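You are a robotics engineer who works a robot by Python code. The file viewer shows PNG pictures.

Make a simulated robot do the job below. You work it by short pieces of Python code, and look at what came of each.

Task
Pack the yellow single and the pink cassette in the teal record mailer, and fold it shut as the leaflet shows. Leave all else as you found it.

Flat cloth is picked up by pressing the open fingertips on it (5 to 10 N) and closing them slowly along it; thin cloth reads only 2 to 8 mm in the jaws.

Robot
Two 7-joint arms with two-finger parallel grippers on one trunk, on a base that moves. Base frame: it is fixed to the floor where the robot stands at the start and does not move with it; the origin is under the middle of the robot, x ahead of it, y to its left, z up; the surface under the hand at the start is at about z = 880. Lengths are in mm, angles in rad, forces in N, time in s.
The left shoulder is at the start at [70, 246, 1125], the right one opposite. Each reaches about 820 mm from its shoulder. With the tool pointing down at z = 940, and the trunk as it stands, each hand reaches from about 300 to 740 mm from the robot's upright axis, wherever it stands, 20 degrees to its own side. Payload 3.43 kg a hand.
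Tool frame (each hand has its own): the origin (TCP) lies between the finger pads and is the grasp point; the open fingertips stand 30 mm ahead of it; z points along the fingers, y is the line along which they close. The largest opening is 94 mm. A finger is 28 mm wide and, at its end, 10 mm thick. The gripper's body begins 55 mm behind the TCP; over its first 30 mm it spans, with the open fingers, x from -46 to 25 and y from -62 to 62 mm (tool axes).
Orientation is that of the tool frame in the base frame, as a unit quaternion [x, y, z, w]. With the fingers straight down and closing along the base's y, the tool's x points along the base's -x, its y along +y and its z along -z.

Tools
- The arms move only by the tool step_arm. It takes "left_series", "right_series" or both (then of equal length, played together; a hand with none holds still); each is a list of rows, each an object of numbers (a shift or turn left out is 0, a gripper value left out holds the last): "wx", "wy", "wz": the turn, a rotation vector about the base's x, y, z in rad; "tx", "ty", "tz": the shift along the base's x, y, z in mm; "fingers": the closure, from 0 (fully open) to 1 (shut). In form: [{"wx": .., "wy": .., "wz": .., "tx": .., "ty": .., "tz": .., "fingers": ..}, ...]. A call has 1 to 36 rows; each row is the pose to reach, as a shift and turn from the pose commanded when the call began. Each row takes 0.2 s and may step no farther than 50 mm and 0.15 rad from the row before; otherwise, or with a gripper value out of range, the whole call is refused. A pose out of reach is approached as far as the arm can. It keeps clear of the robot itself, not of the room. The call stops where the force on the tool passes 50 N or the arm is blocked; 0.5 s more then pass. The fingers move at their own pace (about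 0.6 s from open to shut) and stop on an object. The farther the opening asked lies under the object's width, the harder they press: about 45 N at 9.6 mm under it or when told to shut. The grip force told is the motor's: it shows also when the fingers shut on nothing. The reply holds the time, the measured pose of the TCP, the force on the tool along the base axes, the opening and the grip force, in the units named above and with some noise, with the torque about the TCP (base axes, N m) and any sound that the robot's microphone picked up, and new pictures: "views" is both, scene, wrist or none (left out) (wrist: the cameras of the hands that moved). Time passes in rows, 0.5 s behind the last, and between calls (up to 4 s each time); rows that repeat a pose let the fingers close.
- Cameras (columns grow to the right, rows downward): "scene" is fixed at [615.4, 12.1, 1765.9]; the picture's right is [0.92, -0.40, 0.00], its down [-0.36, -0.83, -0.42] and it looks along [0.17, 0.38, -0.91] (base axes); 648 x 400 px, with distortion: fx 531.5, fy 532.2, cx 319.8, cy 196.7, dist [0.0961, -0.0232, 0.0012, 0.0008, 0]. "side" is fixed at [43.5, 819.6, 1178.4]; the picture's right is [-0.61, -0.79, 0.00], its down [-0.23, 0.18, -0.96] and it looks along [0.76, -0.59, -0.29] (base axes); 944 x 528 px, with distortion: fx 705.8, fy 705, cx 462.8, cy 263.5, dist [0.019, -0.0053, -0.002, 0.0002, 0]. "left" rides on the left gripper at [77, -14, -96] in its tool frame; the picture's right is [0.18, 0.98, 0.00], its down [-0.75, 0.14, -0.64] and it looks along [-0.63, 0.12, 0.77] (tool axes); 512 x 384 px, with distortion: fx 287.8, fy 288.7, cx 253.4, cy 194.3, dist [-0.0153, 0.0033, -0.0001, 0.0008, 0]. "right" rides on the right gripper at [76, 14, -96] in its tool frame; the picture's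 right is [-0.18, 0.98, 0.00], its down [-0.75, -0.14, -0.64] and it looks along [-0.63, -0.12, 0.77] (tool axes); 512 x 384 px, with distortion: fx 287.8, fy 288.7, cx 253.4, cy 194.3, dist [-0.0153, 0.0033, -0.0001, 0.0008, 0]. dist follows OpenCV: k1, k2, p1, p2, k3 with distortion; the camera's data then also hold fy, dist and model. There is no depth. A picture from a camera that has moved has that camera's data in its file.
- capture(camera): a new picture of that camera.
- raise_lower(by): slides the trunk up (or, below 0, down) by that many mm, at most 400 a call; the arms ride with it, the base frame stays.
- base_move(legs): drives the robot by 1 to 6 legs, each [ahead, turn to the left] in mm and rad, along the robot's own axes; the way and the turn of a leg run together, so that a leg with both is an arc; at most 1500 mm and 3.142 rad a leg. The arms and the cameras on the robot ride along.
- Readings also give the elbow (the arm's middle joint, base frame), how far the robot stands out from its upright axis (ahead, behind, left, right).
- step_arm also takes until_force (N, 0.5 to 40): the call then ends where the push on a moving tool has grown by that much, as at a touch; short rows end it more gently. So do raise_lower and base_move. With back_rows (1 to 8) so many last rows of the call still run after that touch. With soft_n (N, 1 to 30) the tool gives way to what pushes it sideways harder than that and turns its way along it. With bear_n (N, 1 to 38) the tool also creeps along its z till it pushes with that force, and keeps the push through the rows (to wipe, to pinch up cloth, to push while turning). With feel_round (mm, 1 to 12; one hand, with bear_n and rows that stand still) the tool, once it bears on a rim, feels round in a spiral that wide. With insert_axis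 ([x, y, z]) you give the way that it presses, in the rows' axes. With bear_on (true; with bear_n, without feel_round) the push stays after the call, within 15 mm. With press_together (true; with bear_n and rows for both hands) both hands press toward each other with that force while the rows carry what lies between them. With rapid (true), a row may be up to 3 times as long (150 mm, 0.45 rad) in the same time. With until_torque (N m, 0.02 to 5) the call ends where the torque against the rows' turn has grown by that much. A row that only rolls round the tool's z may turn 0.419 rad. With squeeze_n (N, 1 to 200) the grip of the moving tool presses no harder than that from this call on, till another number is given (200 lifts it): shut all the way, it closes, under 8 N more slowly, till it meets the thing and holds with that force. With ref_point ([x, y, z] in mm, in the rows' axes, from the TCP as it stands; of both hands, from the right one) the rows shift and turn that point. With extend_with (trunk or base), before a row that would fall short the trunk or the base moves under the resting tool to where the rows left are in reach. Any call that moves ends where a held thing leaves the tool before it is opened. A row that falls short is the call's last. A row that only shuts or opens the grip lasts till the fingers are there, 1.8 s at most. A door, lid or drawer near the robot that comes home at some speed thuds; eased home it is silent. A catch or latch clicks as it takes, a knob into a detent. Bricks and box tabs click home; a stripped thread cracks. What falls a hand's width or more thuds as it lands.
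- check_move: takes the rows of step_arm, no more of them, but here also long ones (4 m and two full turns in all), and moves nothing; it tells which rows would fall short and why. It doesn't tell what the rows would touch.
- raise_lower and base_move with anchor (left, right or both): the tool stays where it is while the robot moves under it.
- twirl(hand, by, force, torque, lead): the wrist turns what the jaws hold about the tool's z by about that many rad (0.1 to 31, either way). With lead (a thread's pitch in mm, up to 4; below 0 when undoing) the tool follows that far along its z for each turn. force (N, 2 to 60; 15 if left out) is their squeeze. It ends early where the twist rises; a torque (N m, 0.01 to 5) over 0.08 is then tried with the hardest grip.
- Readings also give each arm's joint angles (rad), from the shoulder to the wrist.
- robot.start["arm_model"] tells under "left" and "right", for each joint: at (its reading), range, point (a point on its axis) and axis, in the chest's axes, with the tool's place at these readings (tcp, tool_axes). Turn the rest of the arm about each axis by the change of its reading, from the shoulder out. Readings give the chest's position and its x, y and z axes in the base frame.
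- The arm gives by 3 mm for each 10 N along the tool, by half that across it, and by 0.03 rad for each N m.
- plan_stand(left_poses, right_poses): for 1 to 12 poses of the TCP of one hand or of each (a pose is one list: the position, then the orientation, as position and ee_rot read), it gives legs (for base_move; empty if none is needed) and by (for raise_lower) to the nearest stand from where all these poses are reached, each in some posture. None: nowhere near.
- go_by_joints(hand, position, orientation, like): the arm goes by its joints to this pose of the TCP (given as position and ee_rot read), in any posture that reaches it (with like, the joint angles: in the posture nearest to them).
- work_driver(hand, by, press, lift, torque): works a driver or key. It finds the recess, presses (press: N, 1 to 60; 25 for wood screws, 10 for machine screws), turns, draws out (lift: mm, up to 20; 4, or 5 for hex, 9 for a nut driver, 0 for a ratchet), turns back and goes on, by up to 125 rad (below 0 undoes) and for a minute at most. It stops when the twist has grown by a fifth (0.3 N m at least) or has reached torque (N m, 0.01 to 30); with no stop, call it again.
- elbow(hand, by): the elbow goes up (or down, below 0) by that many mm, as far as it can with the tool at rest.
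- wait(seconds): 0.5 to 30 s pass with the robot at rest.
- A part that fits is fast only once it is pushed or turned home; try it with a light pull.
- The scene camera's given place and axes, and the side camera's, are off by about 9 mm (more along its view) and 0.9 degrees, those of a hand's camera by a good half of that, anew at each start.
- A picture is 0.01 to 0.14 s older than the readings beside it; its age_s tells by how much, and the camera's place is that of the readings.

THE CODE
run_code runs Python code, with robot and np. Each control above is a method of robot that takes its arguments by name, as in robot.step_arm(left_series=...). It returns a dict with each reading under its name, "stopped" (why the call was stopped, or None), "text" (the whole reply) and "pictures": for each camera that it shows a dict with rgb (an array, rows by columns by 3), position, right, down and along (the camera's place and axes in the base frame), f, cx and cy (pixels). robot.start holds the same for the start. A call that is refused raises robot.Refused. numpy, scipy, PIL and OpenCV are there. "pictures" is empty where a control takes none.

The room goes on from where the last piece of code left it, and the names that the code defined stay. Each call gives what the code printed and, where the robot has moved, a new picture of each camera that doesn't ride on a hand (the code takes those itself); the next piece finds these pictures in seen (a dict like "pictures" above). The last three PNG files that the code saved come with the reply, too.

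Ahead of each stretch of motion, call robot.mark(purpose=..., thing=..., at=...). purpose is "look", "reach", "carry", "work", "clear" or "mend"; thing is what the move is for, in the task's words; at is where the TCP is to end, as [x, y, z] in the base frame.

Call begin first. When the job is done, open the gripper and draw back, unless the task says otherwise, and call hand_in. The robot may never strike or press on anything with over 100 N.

Request:
begin()

```text
The code runs in /workdir/runs/start0.
clock: 0.0
left_position: [334.8, 482.5, 1099.5]
left_ee_rot: [0.0, 1.0, 0.0, -0.001]
left_wrist_force: [-0.3, 0.2, 0.0]
left_torque: [0.0, -0.01, -0.02]
left_width: 94.1
left_grasp_force: 0.1
left_joint angles: [2.96, -0.12, -0.845, 1.993, 0.613, -1.332, -0.56]
left_elbow: [138.0, 232.2, 1405.7]
right_position: [586.7, 16.1, 1079.3]
right_ee_rot: [0.0, 1.0, 0.0, -0.001]
right_wrist_force: [-0.5, 0.6, 0.9]
right_torque: [0.0, -0.04, 0.02]
right_width: 94.0
right_grasp_force: 0.0
right_joint angles: [2.063, -0.077, 1.087, 0.808, 1.653, 1.922, -3.0]
right_elbow: [330.2, -197.1, 1246.8]
trunk travel left (down, up): [-705.0, 135.0]
robot x, y, heading: [3.7, 1.3, 0.001]
stands out: [639.0, 272.0, 544.0, 309.0]
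chest position: [0.2, 0.6, 1125.0]
chest axes: [[1.0, 0.0, -0.0001], [0.0, 1.0, -0.0001], [0.0001, 0.0001, 1.0]]
at 0 s; pictures: scene, side
```

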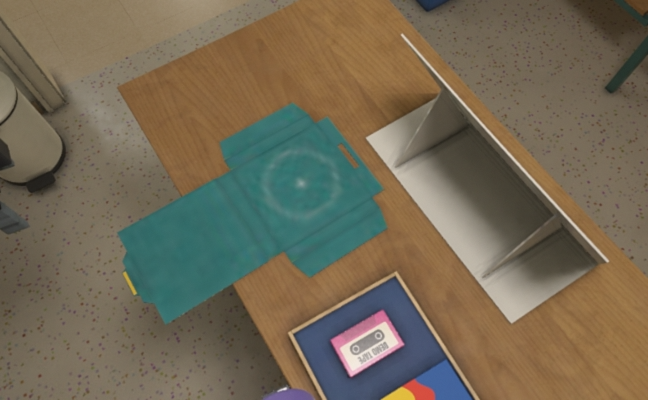

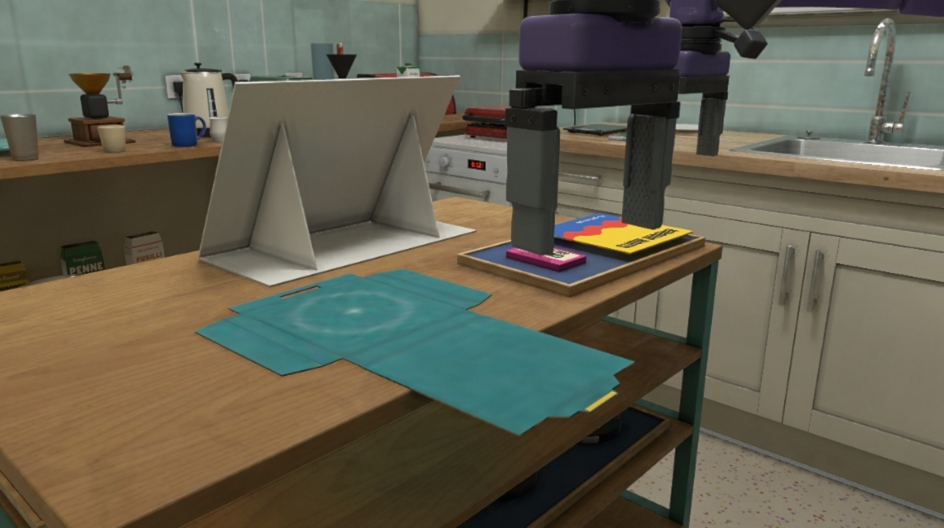

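```python
from PIL import Image
import cv2, json
print(robot.start.keys())
pics={}
for c in ['scene','side','left','right']:
    r=robot.capture(camera=c)
    p=r['pictures'][c]; pics[c]=p
    print(c,{k:v for k,v in p.items() if k!='rgb'})
def save(p,name,scale=2,crop=None):
    im=p['rgb'] if isinstance(p,dict) else p
    if crop: im=im[crop[1]:crop[3],crop[0]:crop[2]]
    im=cv2.resize(np.ascontiguousarray(im),None,fx=scale,fy=scale,interpolation=cv2.INTER_CUBIC)
    Image.fromarray(im).save(name)
save(pics['scene'],'scene.png',2.5)
save(pics['left'],'left.png')
save(pics['right'],'right.png')
print(robot.start['arm_model'])
```

```text
dict_keys(['stopped', 'text', 'clock', 'left_position', 'left_ee_rot', 'left_wrist_force', 'left_torque', 'left_width', 'left_grasp_force', 'left_joint angles', 'left_elbow', 'right_position', 'right_ee_rot', 'right_wrist_force', 'right_torque', 'right_width', 'right_grasp_force', 'right_joint angles', 'right_elbow', 'trunk travel left (down, up)', 'robot x, y, heading', 'stands out', 'chest position', 'chest axes', 'pictures', 'arm_model'])
scene {'position': array([ 615.4,   12.1, 1765.9]), 'right': array([ 0.9171, -0.3987,  0.    ]), 'down': array([-0.3627, -0.8343, -0.4152]), 'along': array([ 0.1655,  0.3808, -0.9097]), 'f': 531.5, 'cx': 319.8, 'cy': 196.7, 'fy': 532.2, 'dist': array([ 0.0961, -0.0232,  0.0012,  0.0008,  0.    ]), 'model': 'radial', 'age_s': 0.095}
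side {'position': array([  43.5,  819.6, 1178.4]), 'right': array([-0.6136, -0.7896,  0.    ]), 'down': array([-0.2282,  0.1773, -0.9573]), 'along': array([ 0.7559, -0.5875, -0.289 ]), 'f': 705.8, 'cx': 462.8, 'cy': 263.5, 'fy': 705.0, 'dist': array([ 0.019 , -0.0053, -0.002 ,  0.0002,  0.    ]), 'model': 'radial', 'age_s': 0.128}
left {'position': array([ 258.6,  467.4, 1196.9]), 'right': array([-1.837e-01,  9.830e-01,  3.000e-04]), 'down': array([0.7529, 0.1405, 0.6428]), 'along': array([ 0.6319,  0.1183, -0.766 ]), 'f': 287.8, 'cx': 253.4, 'cy': 194.3, 'fy': 288.7, 'dist': array([-0.0153,  0.0033, -0.0001,  0.0008,  0.    ]), 'model': 'radial', 'age_s': 0.094}
right {'position': array([ 510. ,   31.9, 1176.3]), 'right': array([0.1837, 0.983 , 0.    ]), 'down': array([ 0.7543, -0.1409,  0.6412]), 'along': array([ 0.6304, -0.1177, -0.7673]), 'f': 287.8, 'cx': 253.4, 'cy': 194.3, 'fy': 288.7, 'dist': array([-0.0153,  0.0033, -0.0001,  0.0008,  0.    ]), 'model': 'radial', 'age_s': 0.095}
{'left': {'at': [2.96008, -0.12078, -0.84422, 1.99247, 0.61313, -1.33099, -0.55938], 'range': [[-1.15192, 2.96706], [-0.40143, 2.56563], [-2.56563, 2.56563], [0.03491, 2.51327], [-2.86234, 2.86234], [-2.86234, 2.86234], [-3.00197, 3.00197]], 'point': [[69.8, 176.9, 0.1], [69.8, 246.1, 0.1], [85.4, 235.6, 84.9], [141.6, 233.2, 281.9], [212.1, 316.7, 262.1], [334.4, 481.9, 164.8], [334.4, 481.9, 109.8]], 'axis': [[0.0, -1.0, -0.0001], [-0.9836, 0.0, 0.1804], [-0.1791, 0.1206, -0.9764], [-0.7207, 0.6595, 0.2137], [-0.5378, -0.7264, 0.428], [0.4594, -0.734, 0.5003], [-0.0004, -0.0001, 1.0]], 'slides': [False, False, False, False, False, False, False], 'tcp': [334.5, 481.9, -25.2], 'tool_axes': [[-1.0, 0.0, -0.0004], [0.0, 1.0, 0.0001], [0.0004, 0.0001, -1.0]]}, 'right': {'at': [2.06333, -0.07697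, 1.08804, 0.80739, 1.6523, 1.92126, -2.99935], 'range': [[-1.15192, 2.96706], [-0.40143, 2.56563], [-2.56563, 2.56563], [0.03491, 2.51327], [-2.86234, 2.86234], [-2.86234, 2.86234], [-3.00197, 3.00197]], 'point': [[69.8, -177.2, 0.1], [69.8, -246.4, 0.0], [146.1, -239.8, 41.0], [328.9, -198.0, 123.5], [421.8, -140.5, 143.4], [586.2, 16.7, 145.1], [586.2, 16.7, 90.1]], 'axis': [[0.0, -1.0, -0.0001], [0.473, 0.0001, -0.8811], [0.8785, 0.0768, 0.4716], [-0.4503, 0.4627, 0.7636], [0.7227, 0.6912, 0.0074], [-0.1228, 0.8575, -0.4996], [-0.0003, 0.0006, -1.0]], 'slides': [False, False, False, False, False, False, False], 'tcp': [586.1, 16.8, -44.9], 'tool_axes': [[-1.0, 0.0001, 0.0003], [0.0001, 1.0, 0.0006], [-0.0003, 0.0006, -1.0]]}}
at 0 s; pictures: scene.png, left.png, right.png
```

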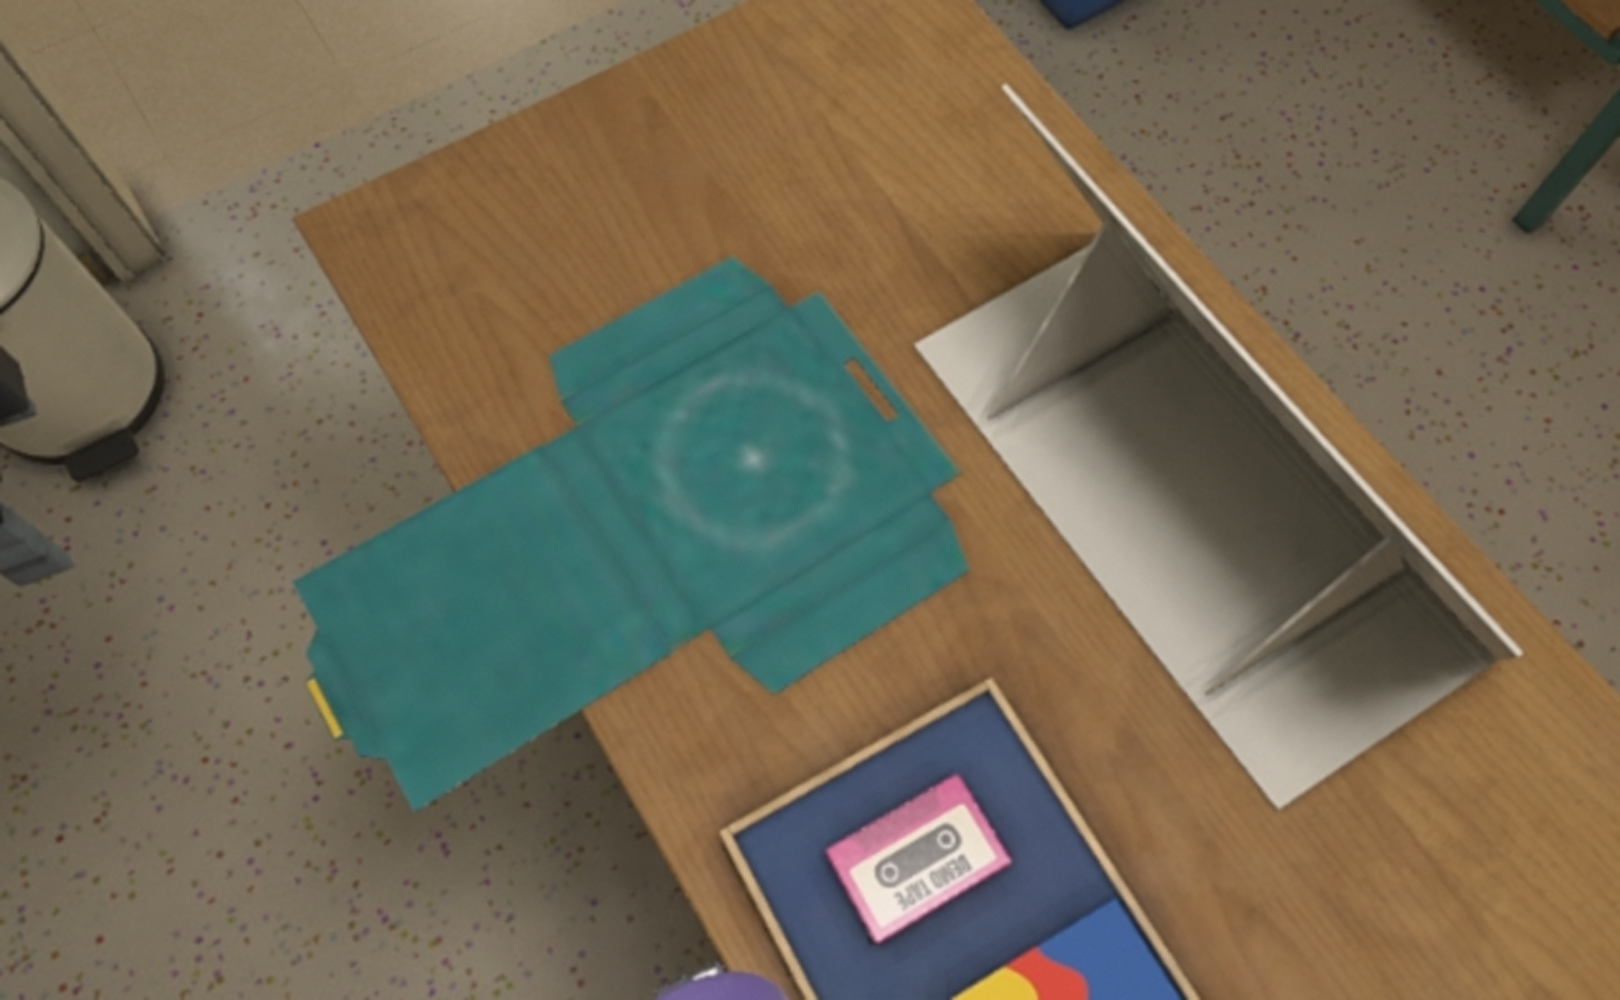

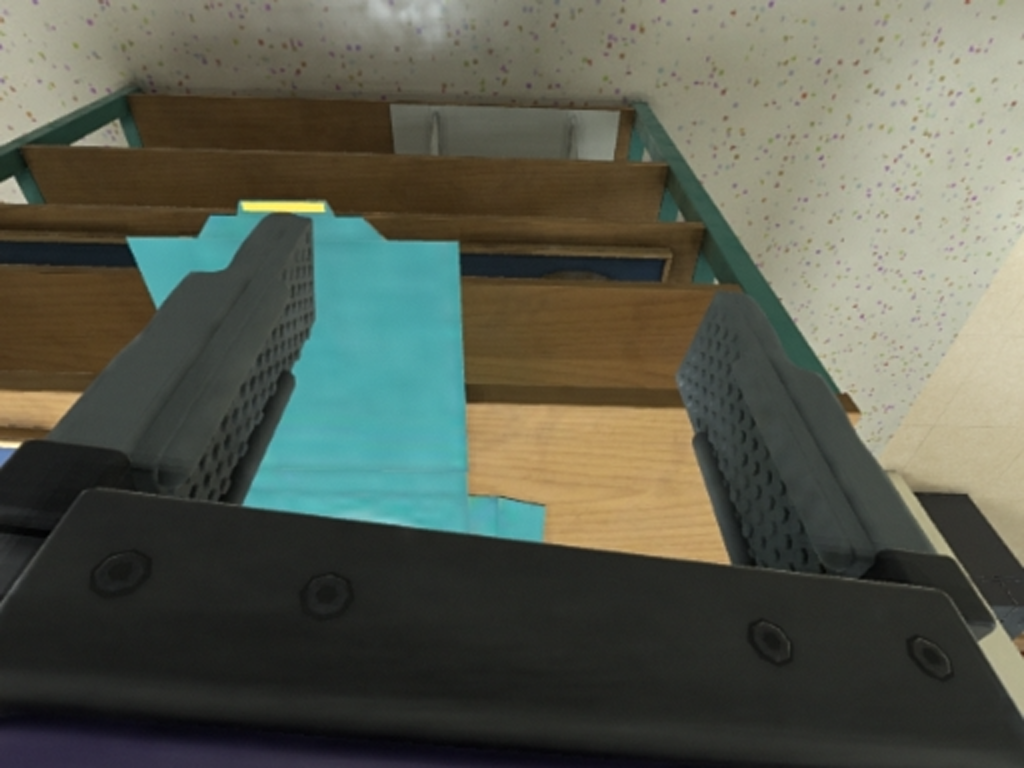

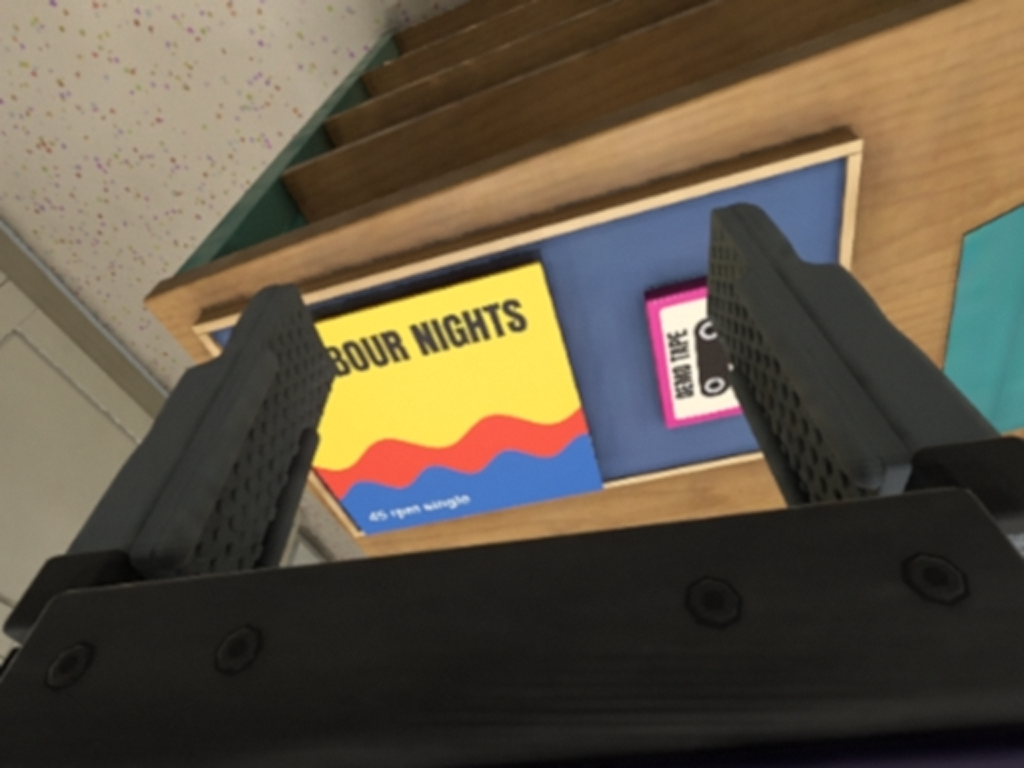

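```python
def ray(p,u,v):
    K=np.array([[p['f'],0,p['cx']],[0,p['fy'],p['cy']],[0,0,1]])
    n=cv2.undistortPoints(np.array([[[u,v]]],float),K,np.array(p['dist'],float))[0,0]
    d=np.array(p['right'])*n[0]+np.array(p['down'])*n[1]+np.array(p['along'])
    return np.array(p['position'],float),d/np.linalg.norm(d)
def onz(p,u,v,z):
    o,d=ray(p,u,v); return o+d*(z-o[2])/d[2]
def tri(*obs):
    A=np.zeros((3,3));b=np.zeros(3);R=[]
    for p,u,v in obs:
        o,d=ray(p,u,v);M=np.eye(3)-np.outer(d,d);A+=M;b+=M@o;R.append((o,d))
    X=np.linalg.solve(A,b)
    return X,[round(float(np.linalg.norm(np.cross(X-o,d))),1) for o,d in R]
def proj(p,X):
    X=np.atleast_2d(np.array(X,float))-np.array(p['position'])
    c=np.stack([X@p['right'],X@p['down'],X@p['along']],1)
    K=np.array([[p['f'],0,p['cx']],[0,p['fy'],p['cy']],[0,0,1]])
    return cv2.projectPoints(c,np.zeros(3),np.zeros(3),K,np.array(p['dist'],float))[0][:,0]
np.set_printoptions(precision=1,suppress=True)
S=pics['scene'];D=pics['side']
pairs={'stand top L':((402,35),(234,82)),'stand top R':((608,262),(460,76)),'foot L':((367,138),(269,285)),'foot R':((512,323),(476,230)),
'lid L':((118,233),(519,434)),'lid R':((165,324),(634,362)),'tray c1':((289,333),(570,287)),'tray c2':((396,272),(458,254)),
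'flapL far':((293,103),(195,331)),'flapL near':((220,142),(281,375)),'front L':((328,117),(228,308)),'front R':((383,189),(402,269)),'flapR near':((311,277),(490,294))}
for k,(a,b) in pairs.items():
    print(k,*tri((S,*a),(D,*b)), onz(S,*a,880))
save(D,'side_a.png',3,(170,230,660,450))
save(D,'side_b.png',4,(440,180,740,320))
save(D,'side.png',2)
```

```text
stand top L [ 951.9  476.5 1135.7] [5.1, 5.1] [1083.8  656.5  880. ]
stand top R [1018.4   62.4 1134.5] [4.8, 4.8] [1175.3   77.7  880. ]
foot L [914.6 468.4 873.1] [4.5, 4.5] [909.4 460.5 880. ]
foot R [980.2  55.6 873.6] [5.4, 5.4] [973.4  51.6 880. ]
lid L [423.4 464.  874.1] [1.1, 1.1] [423.9 460.2 880. ]
lid R [454.5 277.4 875. ] [2.1, 2.1] [453.7 274.6 880. ]
tray c1 [635.7 180.4 886.5] [3.5, 3.5] [633.2 179.3 880. ]
tray c2 [841.4 203.  887.2] [4.6, 4.6] [839.9 201.  880. ]
flapL far [812.8 600.4 872.6] [3.7, 3.7] [809.2 591.6 880. ]
flapL near [648.7 571.6 872.9] [2.5, 2.5] [647.1 564.7 880. ]
front L [864.5 543.2 871.8] [4.2, 4.2] [859.8 534.1 880. ]
front R [864.6 321.7 895. ] [27.8, 27.8] [889.5 350.8 880. ]
flapR near [706.  255.3 873.3] [3.7, 3.7] [702.7 250.7 880. ]
at 0 s; pictures: side_a.png, side_b.png, side.png
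```

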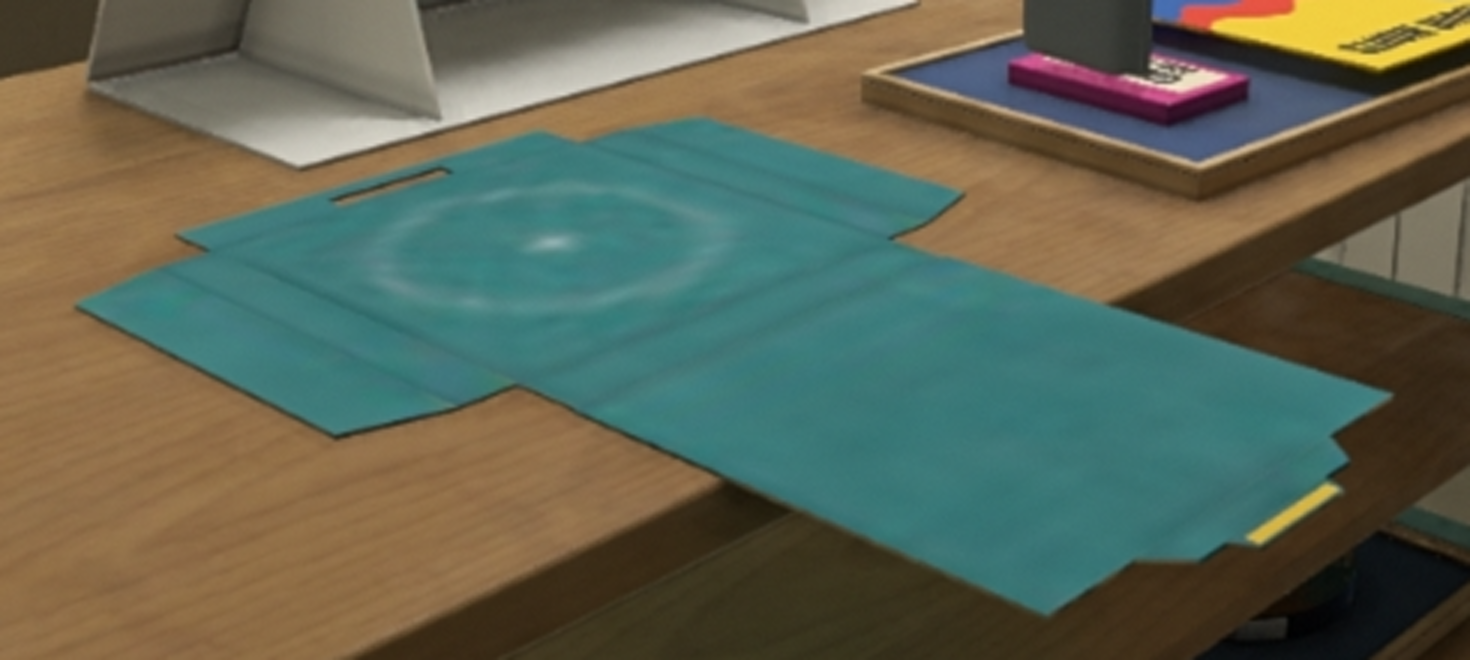

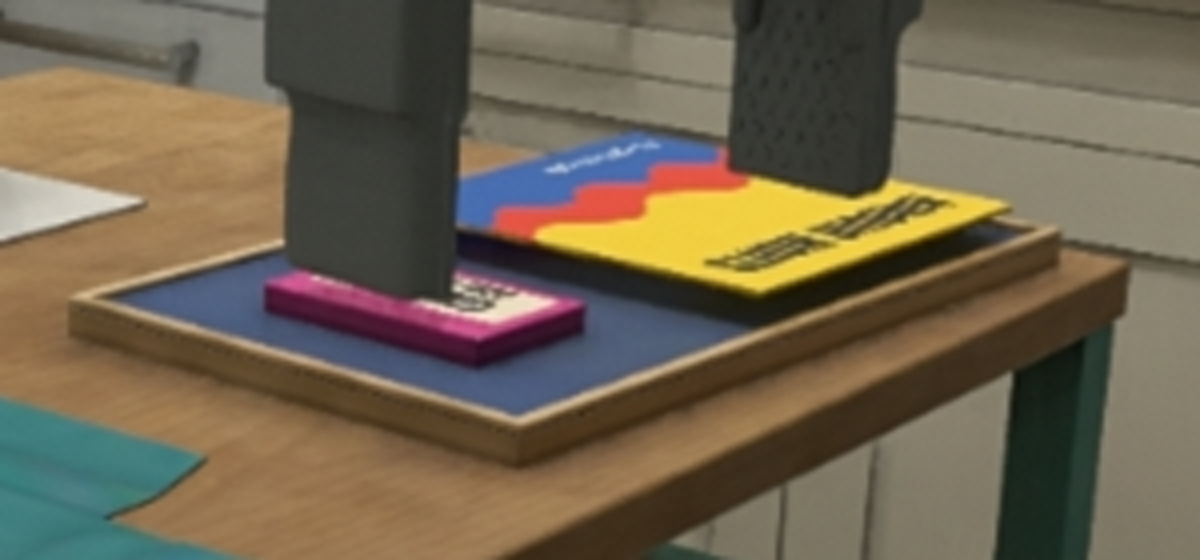

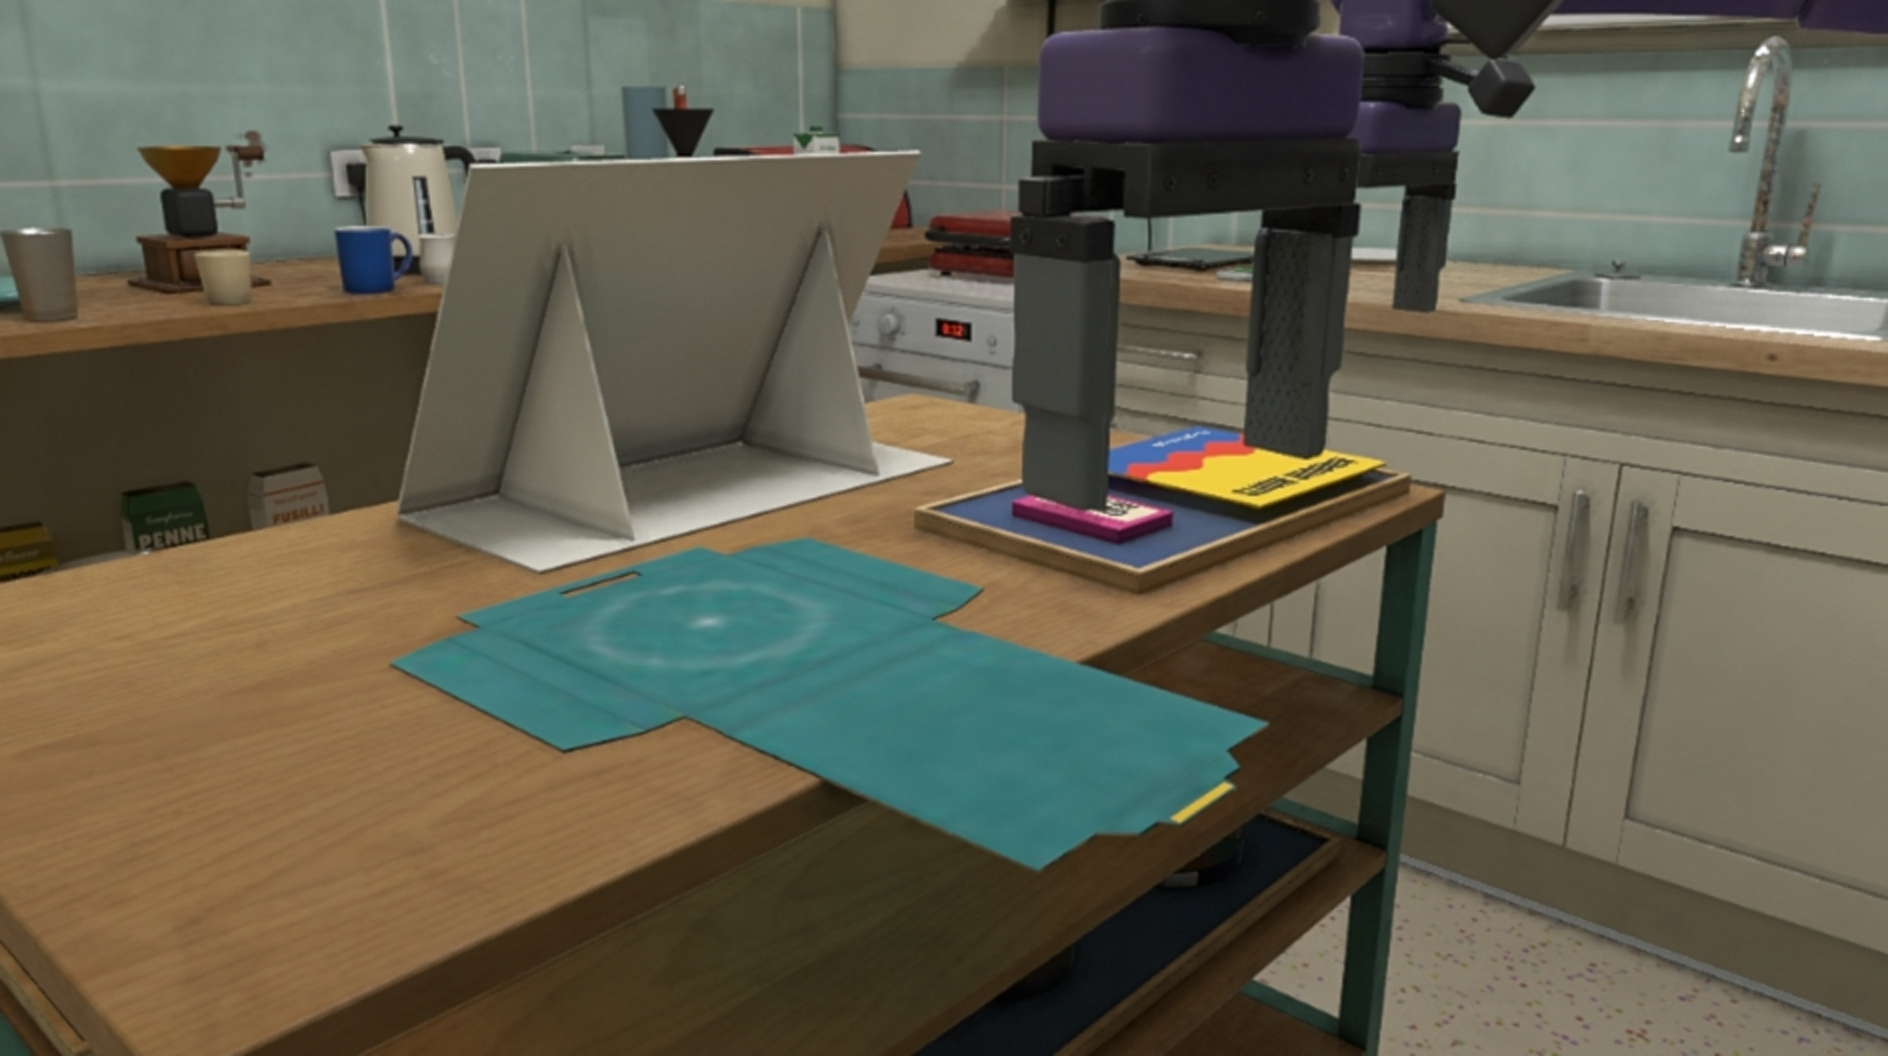

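```python
L=pics['left'];R=pics['right']
ZT=873
print('table near-left corner',onz(S,118,87,ZT),onz(L,429,205,ZT))
print('table near edge',onz(S,233,285,ZT),onz(S,280,380,ZT), onz(D,721,245,ZT), onz(R,72,149,ZT))
print('table left edge',onz(S,298,0,ZT))
print('table far edge',onz(S,392,0,ZT),onz(S,648,278,ZT),onz(D,0,292,ZT),onz(D,455,197,ZT))
print('floor: bin',onz(S,55,185,0),onz(S,64,150,0),onz(S,0,180,0),'door frame',onz(S,65,103,0),onz(S,50,113,0))
print('blue thing',onz(S,428,11,0),'chair leg',onz(S,610,92,0))
print('floor border',onz(S,65,85,0),onz(S,255,0,0))
print('grey thing',onz(S,28,226,0))
print('cab toe kick',onz(D,700,430,0),onz(D,944,518,0))
print('leg',onz(L,320,52,0),onz(L,67,44,0),onz(R,195,16,0))
print('right cam cab',onz(R,0,105,0),onz(R,85,200,0),onz(R,175,270,0))
print('far counter',onz(D,0,178,900),onz(D,220,155,900),onz(D,430,135,900))
print('sink counter',onz(D,560,150,900),onz(D,944,190,900))
print('left cam',onz(L,440,235,0),onz(L,480,247,0),onz(L,511,110,0))
save(L,'l_a.png',5,(170,30,360,110))
```

```text
table near-left corner [503.1 768.8 873. ] [497.6 784.2 873. ]
table near edge [575.8 293.2 873. ] [593.5 119.6 873. ] [ 665.3 -197.8  873. ] [ 647.8 -219.4  873. ]
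table left edge [922.6 839.  873. ]
table far edge [1110.8  756.2  873. ] [1221.8   30.5  873. ] [1110.   758.3  873. ] [1248.4  -95.3  873. ]
floor: bin [  77.5 1176.1   -0. ] [ 138.3 1307.4    0. ] [ -92.8 1271.8    0. ] door frame [ 188.7 1512.6    0. ] [ 127.1 1488.8    0. ]
blue thing [1707.8 1366.3    0. ] chair leg [2150.4  712.3   -0. ]
floor border [ 208.1 1596.     0. ] [1052.  1720.7    0. ]
grey thing [ -38.8 1054.2    0. ]
cab toe kick [ 1179.4 -1035.1     0. ] [  525.8 -1149.7     0. ]
leg [498.  773.1   0. ] [ 644.8 -182.2    0. ] [ 635.3 -201.4    0. ]
right cam cab [  789.9 -1123.3     0. ] [ 1347.5 -1058.4     0. ] [2039.6 -799.8    0. ]
far counter [1929.1  668.5  900. ] [2001.3  147.3  900. ] [2046.  -594.2  900. ]
sink counter [1501.8 -672.3  900. ] [ 575. -842.  900.]
left cam [1356.7 1848.5    0. ] [1413.5 2174.3    0. ] [ 564.5 1676.     0. ]
at 0 s; pictures: l_a.png
```

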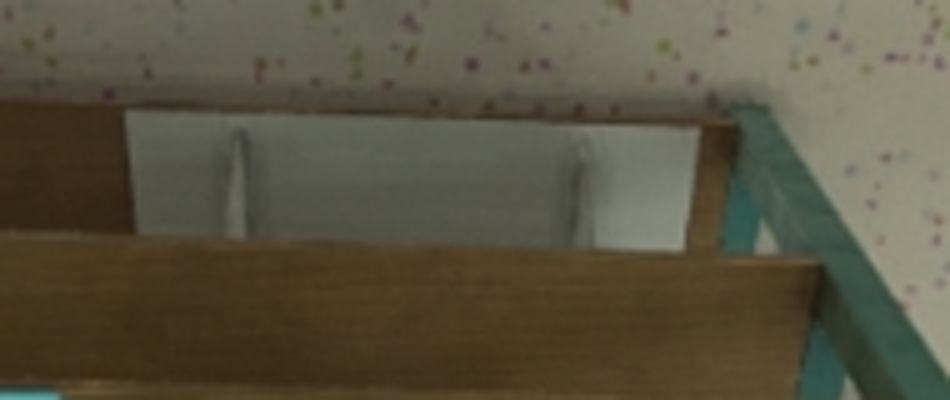

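```python
from scipy.spatial.transform import Rotation as Rot, Slerp
TH=np.radians(8.9); O=np.array([500.,776.,0])
U=np.array([np.cos(TH),np.sin(TH),0]);V=np.array([-np.sin(TH),np.cos(TH),0]);Z=np.array([0,0,1.])
def W(u,v,z): return O+u*U+v*V+z*Z
def T(p): p=np.array(p,float)-O; return np.stack([p@U,p@V,p@Z],-1)
def frame(z,x):
    z=np.array(z,float);z/=np.linalg.norm(z);x=np.array(x,float);x=x-z*(x@z);x/=np.linalg.norm(x)
    return Rot.from_matrix(np.stack([x,np.cross(z,x),z],1))
def down(a): return frame(-Z,[np.cos(np.radians(a)),np.sin(np.radians(a)),0])
last=robot.start
def pose(h,r=None):
    r=r or last; return np.array(r[h+'_position'],float),Rot.from_quat(r[h+'_ee_rot'])
def row(p0,R0,p,Rr,f=None):
    w=(Rr*R0.inv()).as_rotvec();d=np.array(p)-p0
    o=dict(tx=float(d[0]),ty=float(d[1]),tz=float(d[2]),wx=float(w[0]),wy=float(w[1]),wz=float(w[2]))
    if f is not None:o['fingers']=float(f)
    return o
print(T(onz(D,200,259,873)),T([951.9,476.5,1135.7]),T([1018.4,62.4,1134.5]),T([3.7,1.3,0]))
p0,R0=pose('left')
for ext in [400,560,590,605]:
    a=np.radians(65);p=np.array([70+ext*np.cos(a),246+ext*np.sin(a),1190-130])
    rows=[row(p0,R0,p0+(p-p0)*s,down(180-115*s)) for s in (0.33,0.66,1)]
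    print(ext,robot.check_move(left_series=rows)['text'])
```

```text
[ 556.3 -365.3  873. ] [ 400.1 -365.8 1135.7] [ 401.8 -785.2 1134.5] [-610.2 -688.6    0. ]
400 every row is in reach
560 every row is in reach
590 every row is in reach
605 every row is in reach
at 0 s; pictures: scene, side
```

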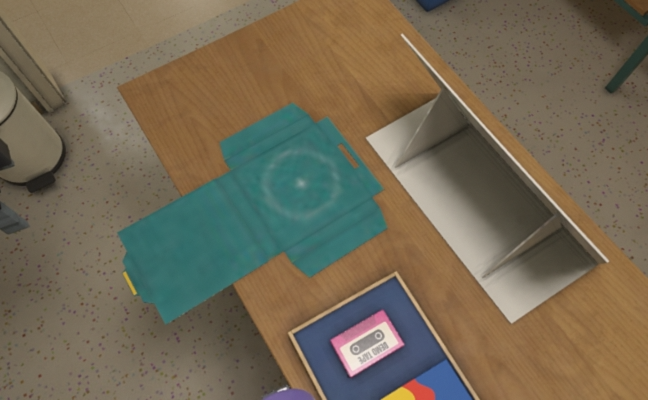

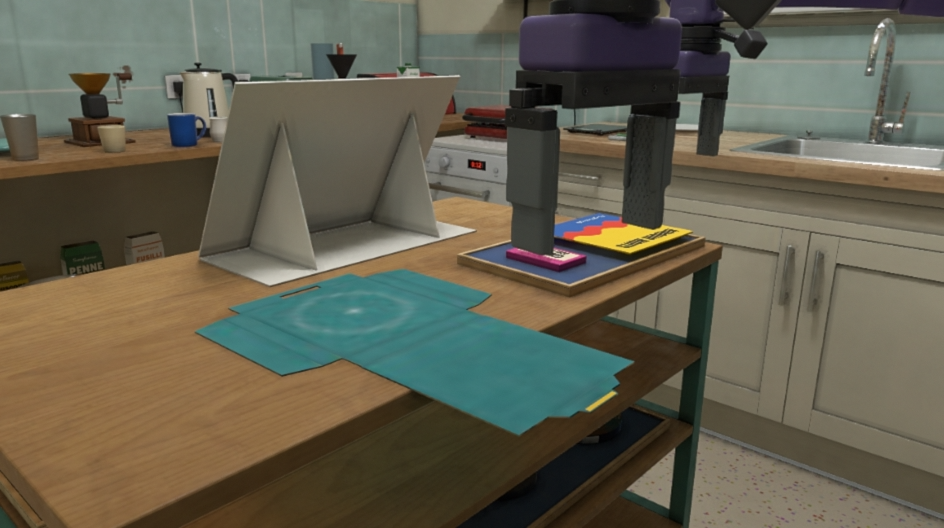

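```python
def cap(c,n=1):
    ps=[robot.capture(camera=c)['pictures'][c] for i in range(n)]
    p=dict(ps[-1])
    if n>1:
        p['rgb']=np.clip(np.mean([q['rgb'].astype(float) for q in ps],0)+.5,0,255).astype(np.uint8)
        for k in ['position','right','down','along']: p[k]=np.mean([q[k] for q in ps],0)
    return p
P0={c:cap(c,4) for c in ['scene','side','left','right']}
from scipy.interpolate import PchipInterpolator, CubicSpline
def show(r,hands=('left','right')):
    print('t',r['clock'],'stopped',r['stopped'])
    for h in hands:
        if h+'_position' in r:
            p,Rr=pose(h,r);M=Rr.as_matrix()
            print(h,'T',T(p),'F(uvz)',np.array([np.dot(r[h+'_wrist_force'],a) for a in (U,V,Z)]),'w',r[h+'_width'],'g',r[h+'_grasp_force'],
              'z',np.round([M[:,2]@a for a in (U,V,Z)],2).tolist(),'x',np.round([M[:,0]@a for a in (U,V,Z)],2).tolist(),'q',r[h+'_joint angles'],'elb',T(r[h+'_elbow']))
    for l in r['text'].split('\n'):
        if any(k in l.lower() for k in ['sound','heard','click','thud','short','microphone']): print('  >>',l)
def path(p0,R0,wps,vmax=40,wmax=0.135,n=None,ease=True):
    # wps: list of (p,R); returns list of (p,R) samples along a smooth curve
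    P=[np.array(p0,float)]+[np.array(w[0],float) for w in wps];Rs=[R0]+[w[1] for w in wps]
    seg=[max(np.linalg.norm(P[i+1]-P[i])/vmax,(Rs[i+1]*Rs[i].inv()).magnitude()/wmax,1e-3) for i in range(len(wps))]
    s=np.r_[0,np.cumsum(seg)]
    f=PchipInterpolator(s,np.array(P));sl=Slerp(s,Rot.concatenate(Rs))
    m=n or int(np.ceil(s[-1]+(1.2 if ease else 0)))
    while True:
        k=np.ones(m)
        if ease and m>=3:k[0]=k[-1]=0.5
        t=np.clip(np.cumsum(k)/k.sum()*s[-1],0,s[-1])
        out=[(f(x),sl(x)) for x in t]
        pr=[(P[0],R0)]+out
        if all(np.linalg.norm(pr[i+1][0]-pr[i][0])<49 and (pr[i+1][1]*pr[i][1].inv()).magnitude()<0.148 for i in range(m)) or n: return out
        m+=1
robot.mark(purpose='look',thing='leaflet',at=[250,630,1215])
last=robot.raise_lower(by=130);show(last)
p0,R0=pose('left')
a=np.radians(65);p=np.array([70+420*np.cos(a),246+420*np.sin(a),1215])
last=robot.step_arm(left_series=[row(p0,R0,*w) for w in path(p0,R0,[(p,down(65))])]);show(last)
print(last['text'])
B=cap('left',2);save(B,'left.png')
```

```text
t 2.2 stopped None
left T [-208.3 -263.4 1228.5] F(uvz) [-0.1 -0.6 -0.3] w 94.1 g 0.2 z [-0.0, 0.0, -1.0] x [-0.99, 0.15, 0.0] q [2.96, -0.119, -0.843, 1.99, 0.611, -1.332, -0.557] elb [-435.5 -481.  1534. ]
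right T [ -32.  -763.1 1208. ] F(uvz) [ 0.4  1.5 -0.2] w 94.0 g 0.1 z [-0.0, 0.0, -1.0] x [-0.99, 0.15, 0.0] q [2.065, -0.077, 1.082, 0.81, 1.658, 1.918, -2.998] elb [-318.6 -934.4 1378.5]
t 6.2 stopped None
left T [-272.8 -109.7 1216.2] F(uvz) [0.2 0.6 0.1] w 94.1 g 0.0 z [0.0, -0.0, -1.0] x [0.56, 0.83, -0.0] q [2.964, 0.213, -1.155, 1.758, 0.459, -1.321, -2.84] elb [-435.7 -379.8 1528. ]
right T [ -32.  -762.9 1209.9] F(uvz) [ 0.2 -0.5  0. ] w 94.0 g 0.1 z [-0.0, 0.0, -1.0] x [-0.99, 0.15, 0.0] q [2.066, -0.077, 1.084, 0.81, 1.658, 1.918, -2.998] elb [-318.3 -935.9 1379.9]
clock: 6.2
left_position: [247.5, 625.4, 1216.2]
left_ee_rot: [0.843, 0.537, 0.0, 0.001]
left_wrist_force: [0.1, 0.6, 0.1]
left_torque: [-0.02, 0.01, -0.04]
left_width: 94.1
left_grasp_force: 0.0
left_joint angles: [2.964, 0.213, -1.155, 1.758, 0.459, -1.321, -2.84]
left_elbow: [128.3, 333.4, 1528.0]
right_position: [586.4, 17.3, 1209.9]
right_ee_rot: [0.0, 1.0, 0.0, -0.001]
right_wrist_force: [0.3, -0.5, 0.0]
right_torque: [0.01, -0.01, -0.02]
right_width: 94.0
right_grasp_force: 0.1
right_joint angles: [2.066, -0.077, 1.084, 0.81, 1.658, 1.918, -2.998]
right_elbow: [330.3, -197.9, 1379.9]
left joints allow a turn about the tool's z of: [0.175, -6.283]
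trunk travel left (down, up): [-835.0, 5.0]
robot x, y, heading: [3.7, 1.3, 0.001]
stands out: [639.0, 272.0, 727.0, 309.0]
chest position: [0.5, 0.5, 1255.0]
chest axes: [[1.0, 0.0, -0.0003], [0.0, 1.0, -0.0002], [0.0003, 0.0002, 1.0]]
at 6 s; pictures: scene, side, left.png
```

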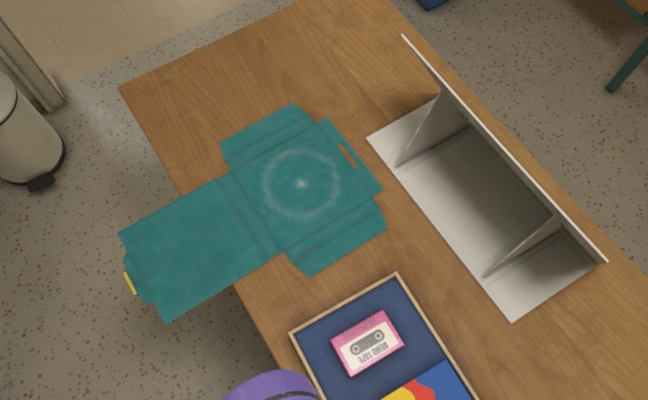

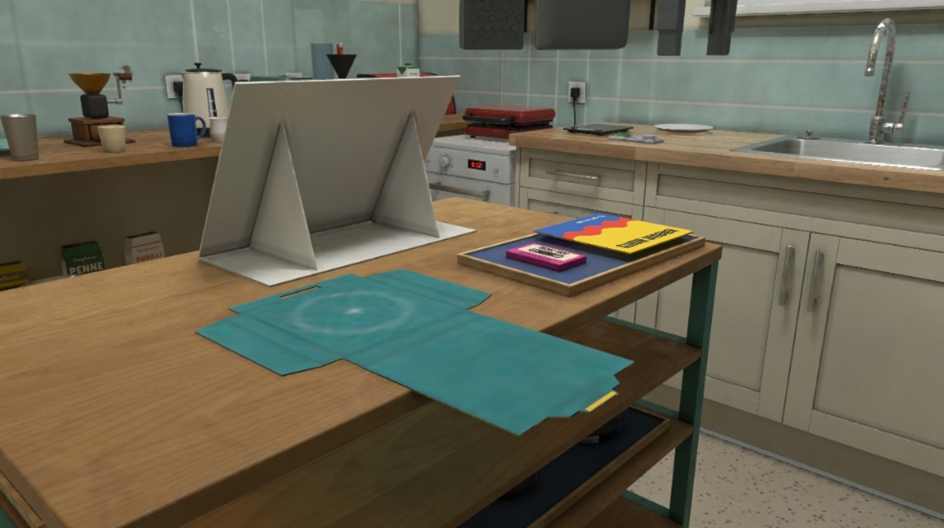

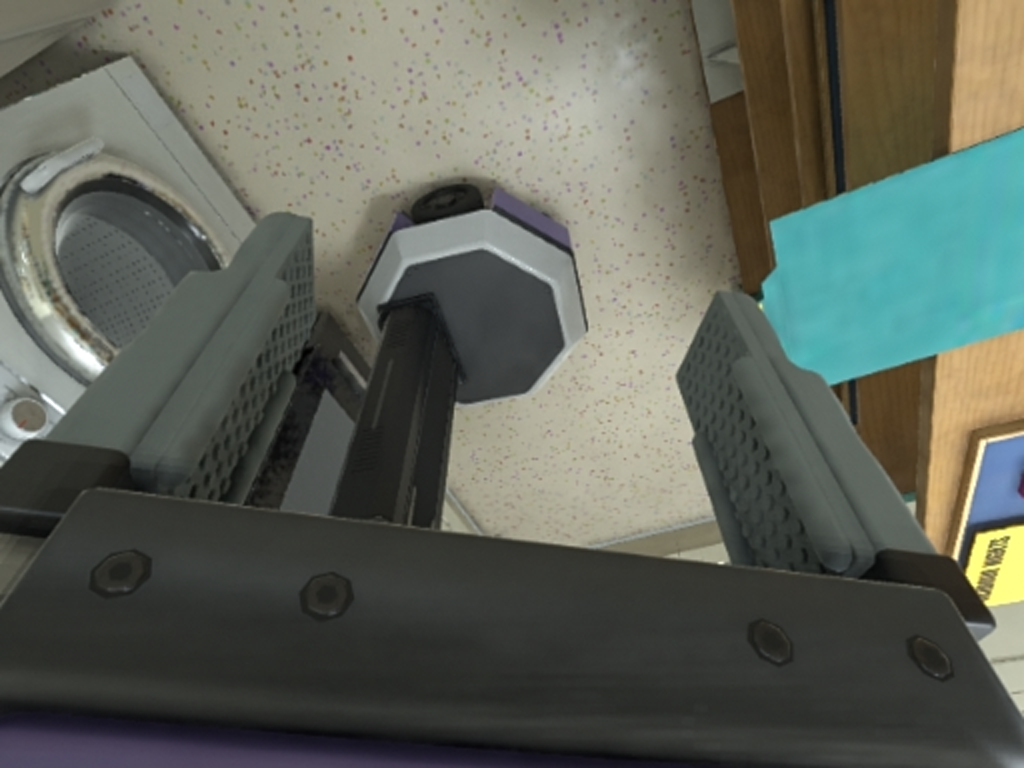

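```python
for z in (180,220,260):
    print(z,[ (onz(B,u/2,v/2,z)[:2]).round().tolist() for u,v in [(357,302),(392,232),(490,210),(572,254),(587,330),(530,394),(460,404)]])
print('purple low',[ (onz(B,u/2,v/2,60)[:2]).round().tolist() for u,v in [(497,189),(568,232),(398,214),(450,186)]])
print('washer',[T(onz(B,u/2,v/2,0)).round().tolist() for u,v in [(131,57),(255,220),(325,312),(368,372),(447,487),(487,535)]])
print('shelf',[T(onz(B,u/2,v/2,100)).round().tolist() for u,v in [(692,0),(712,105),(742,285)]])
print('cab',[T(onz(B,u/2,v/2,0)).round().tolist() for u,v in [(590,545),(715,517)]])
```

```text
180 [[-238.0, 113.0], [-97.0, 252.0], [115.0, 247.0], [260.0, 108.0], [259.0, -94.0], [84.0, -255.0], [-102.0, -242.0]]
220 [[-220.0, 134.0], [-84.0, 268.0], [120.0, 263.0], [260.0, 129.0], [259.0, -66.0], [90.0, -221.0], [-89.0, -209.0]]
260 [[-202.0, 155.0], [-71.0, 284.0], [125.0, 279.0], [260.0, 150.0], [260.0, -38.0], [97.0, -187.0], [-76.0, -176.0]]
purple low [[127.0, 241.0], [260.0, 103.0], [-106.0, 242.0], [28.0, 274.0]]
washer [[-1032.0, 52.0, 0.0], [-1025.0, -329.0, 0.0], [-1021.0, -613.0, 0.0], [-1024.0, -834.0, 0.0], [-1045.0, -1379.0, 0.0], [-1033.0, -1686.0, 0.0]]
shelf [[8.0, -283.0, 100.0], [9.0, -470.0, 100.0], [1.0, -901.0, 100.0]]
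cab [[-694.0, -1902.0, 0.0], [-218.0, -1920.0, 0.0]]
at 6 s; pictures: none, as the robot has not moved
```

```python
robot.mark(purpose='look',thing='leaflet',at=W(515,-600,1195).tolist())
last=robot.base_move(legs=[[285,0],[0,-0.92]]);show(last)
print(last['robot x, y, heading'],T([*last['robot x, y, heading'][:2],0]),last['chest position'])
p0,R0=pose('left')
for u,v,z in [(515,-600,1195),(525,-620,1195),(505,-590,1195)]:
    rows=[row(p0,R0,*w) for w in path(p0,R0,[(W(420,-640,1216),down(10)),(W(u,v,z),down(8.9))])]
    print(u,robot.check_move(left_series=rows)['text'])
B=cap('left',2);save(B,'left.png')
```

```text
t 11.0 stopped None
left T [ 342.8 -658.4 1215.9] F(uvz) [0.4 0.3 0.2] w 94.1 g 0.2 z [0.0, -0.0, -1.0] x [1.0, 0.05, 0.0] q [2.964, 0.215, -1.154, 1.758, 0.457, -1.318, -2.838] elb [  29.1 -692.6 1524.6]
right T [  -36.7 -1244.7  1208.7] F(uvz) [-0.3  0.4  0.3] w 94.0 g 0.0 z [-0.0, 0.0, -1.0] x [-0.47, 0.88, 0.0] q [2.065, -0.079, 1.084, 0.806, 1.658, 1.92, -3.0] elb [ -345.7 -1116.5  1379.3]
[290.9, -1.6, -0.924] [-326.9 -735.9    0. ] [290.4, 0.8, 1254.0]
515 every row is in reach
525 every row is in reach
505 every row is in reach
at 11 s; pictures: scene, side, left.png
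```

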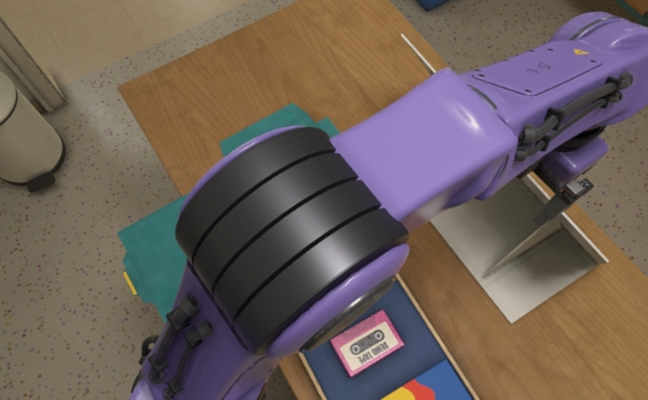

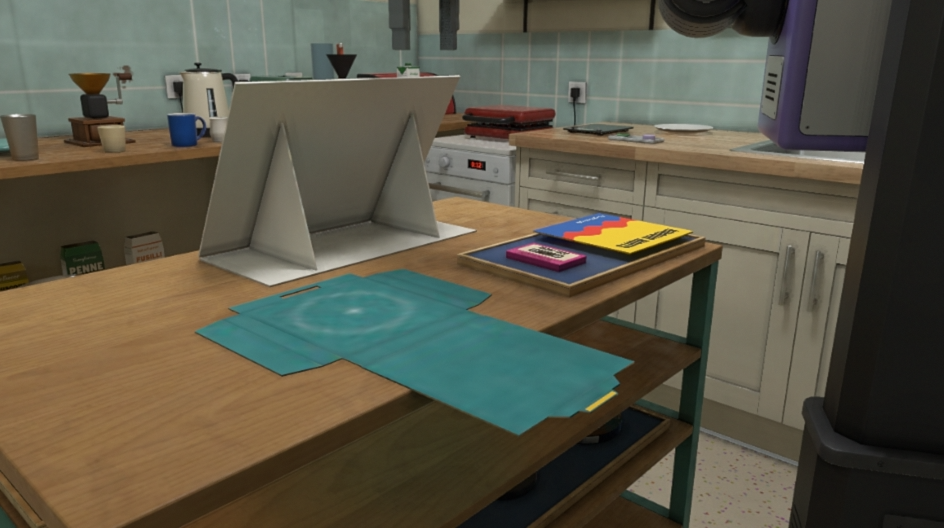

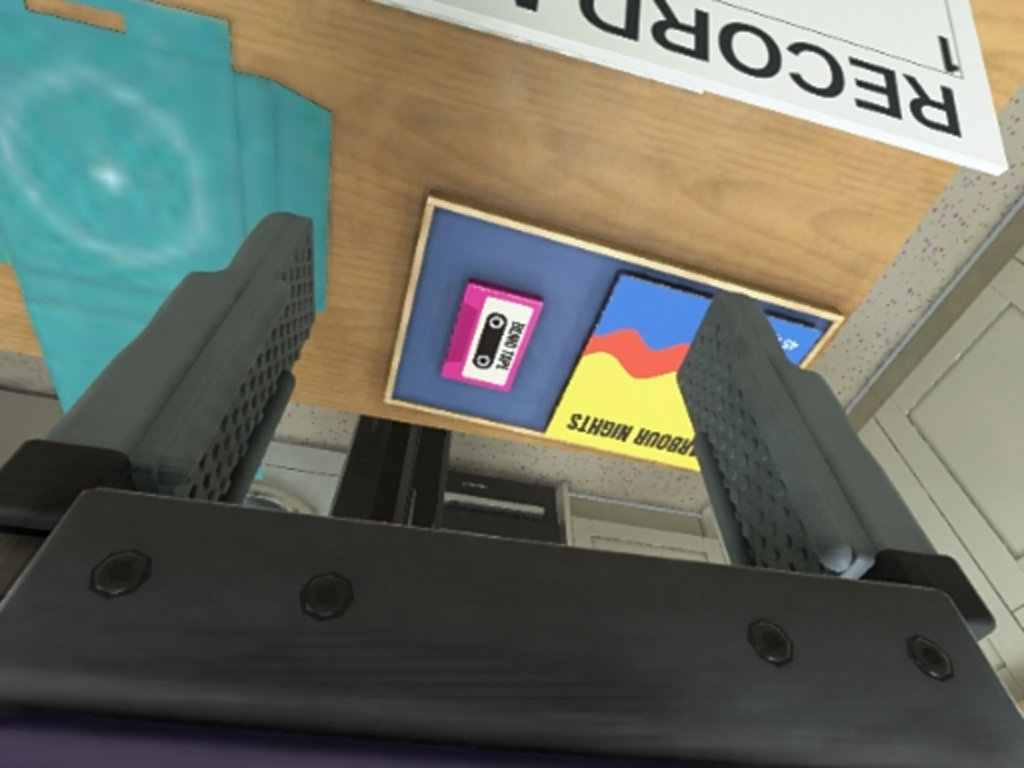

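```python
B1=cap('left',4)
p0,R0=pose('left')
rows=[row(p0,R0,*w) for w in path(p0,R0,[(W(440,-625,1212),down(10)),(W(525,-595,1185),down(8.9))])]
print(robot.check_move(left_series=rows)['text'])
last=robot.step_arm(left_series=rows);show(last)
B2=cap('left',6);save(np.rot90(B2['rgb'],2),'left.png',3)
def rect(p,o,ex,ey,w,h,s=3):
    xs,ys=np.meshgrid(np.arange(int(w*s))/s,np.arange(int(h*s))/s)
    X=o+xs[...,None]*ex+ys[...,None]*ey
    X=X-np.array(p['position']);c=np.stack([X@p['right'],X@p['down'],X@p['along']],-1)
    x=c[...,0]/c[...,2];y=c[...,1]/c[...,2];r2=x*x+y*y;k1,k2,p1,p2,k3=p['dist']
    q=1+k1*r2+k2*r2*r2
    xd=x*q+2*p1*x*y+p2*(r2+2*x*x);yd=y*q+p1*(r2+2*y*y)+2*p2*x*y
    return cv2.remap(p['rgb'],(xd*p['f']+p['cx']).astype(np.float32),(yd*p['fy']+p['cy']).astype(np.float32),cv2.INTER_CUBIC)
ey=W(556,0,873)-W(400,0,1135);ey/=np.linalg.norm(ey)
Image.fromarray(rect(B2,W(400,-800,1135)-10*ey,V,ey,450,325,3.5)).save('leaf.png')
```

```text
every row is in reach
t 13.2 stopped None
left T [ 525.6 -594.7 1184.8] F(uvz) [0.  0.1 0.1] w 94.1 g 0.1 z [-0.01, 0.0, -1.0] x [1.0, 0.0, -0.01] q [2.545, 1.007, -0.866, 0.492, 0.572, -1.871, -2.676] elb [ 191.4 -641.3 1356.6]
right T [  -36.5 -1244.3  1208.9] F(uvz) [-0.1  0.2  0.7] w 94.0 g 0.1 z [0.0, 0.0, -1.0] x [-0.47, 0.88, 0.0] q [2.065, -0.079, 1.084, 0.806, 1.658, 1.918, -3.0] elb [ -347.7 -1118.   1380. ]
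at 13 s; pictures: scene, side, left.png, leaf.png
```

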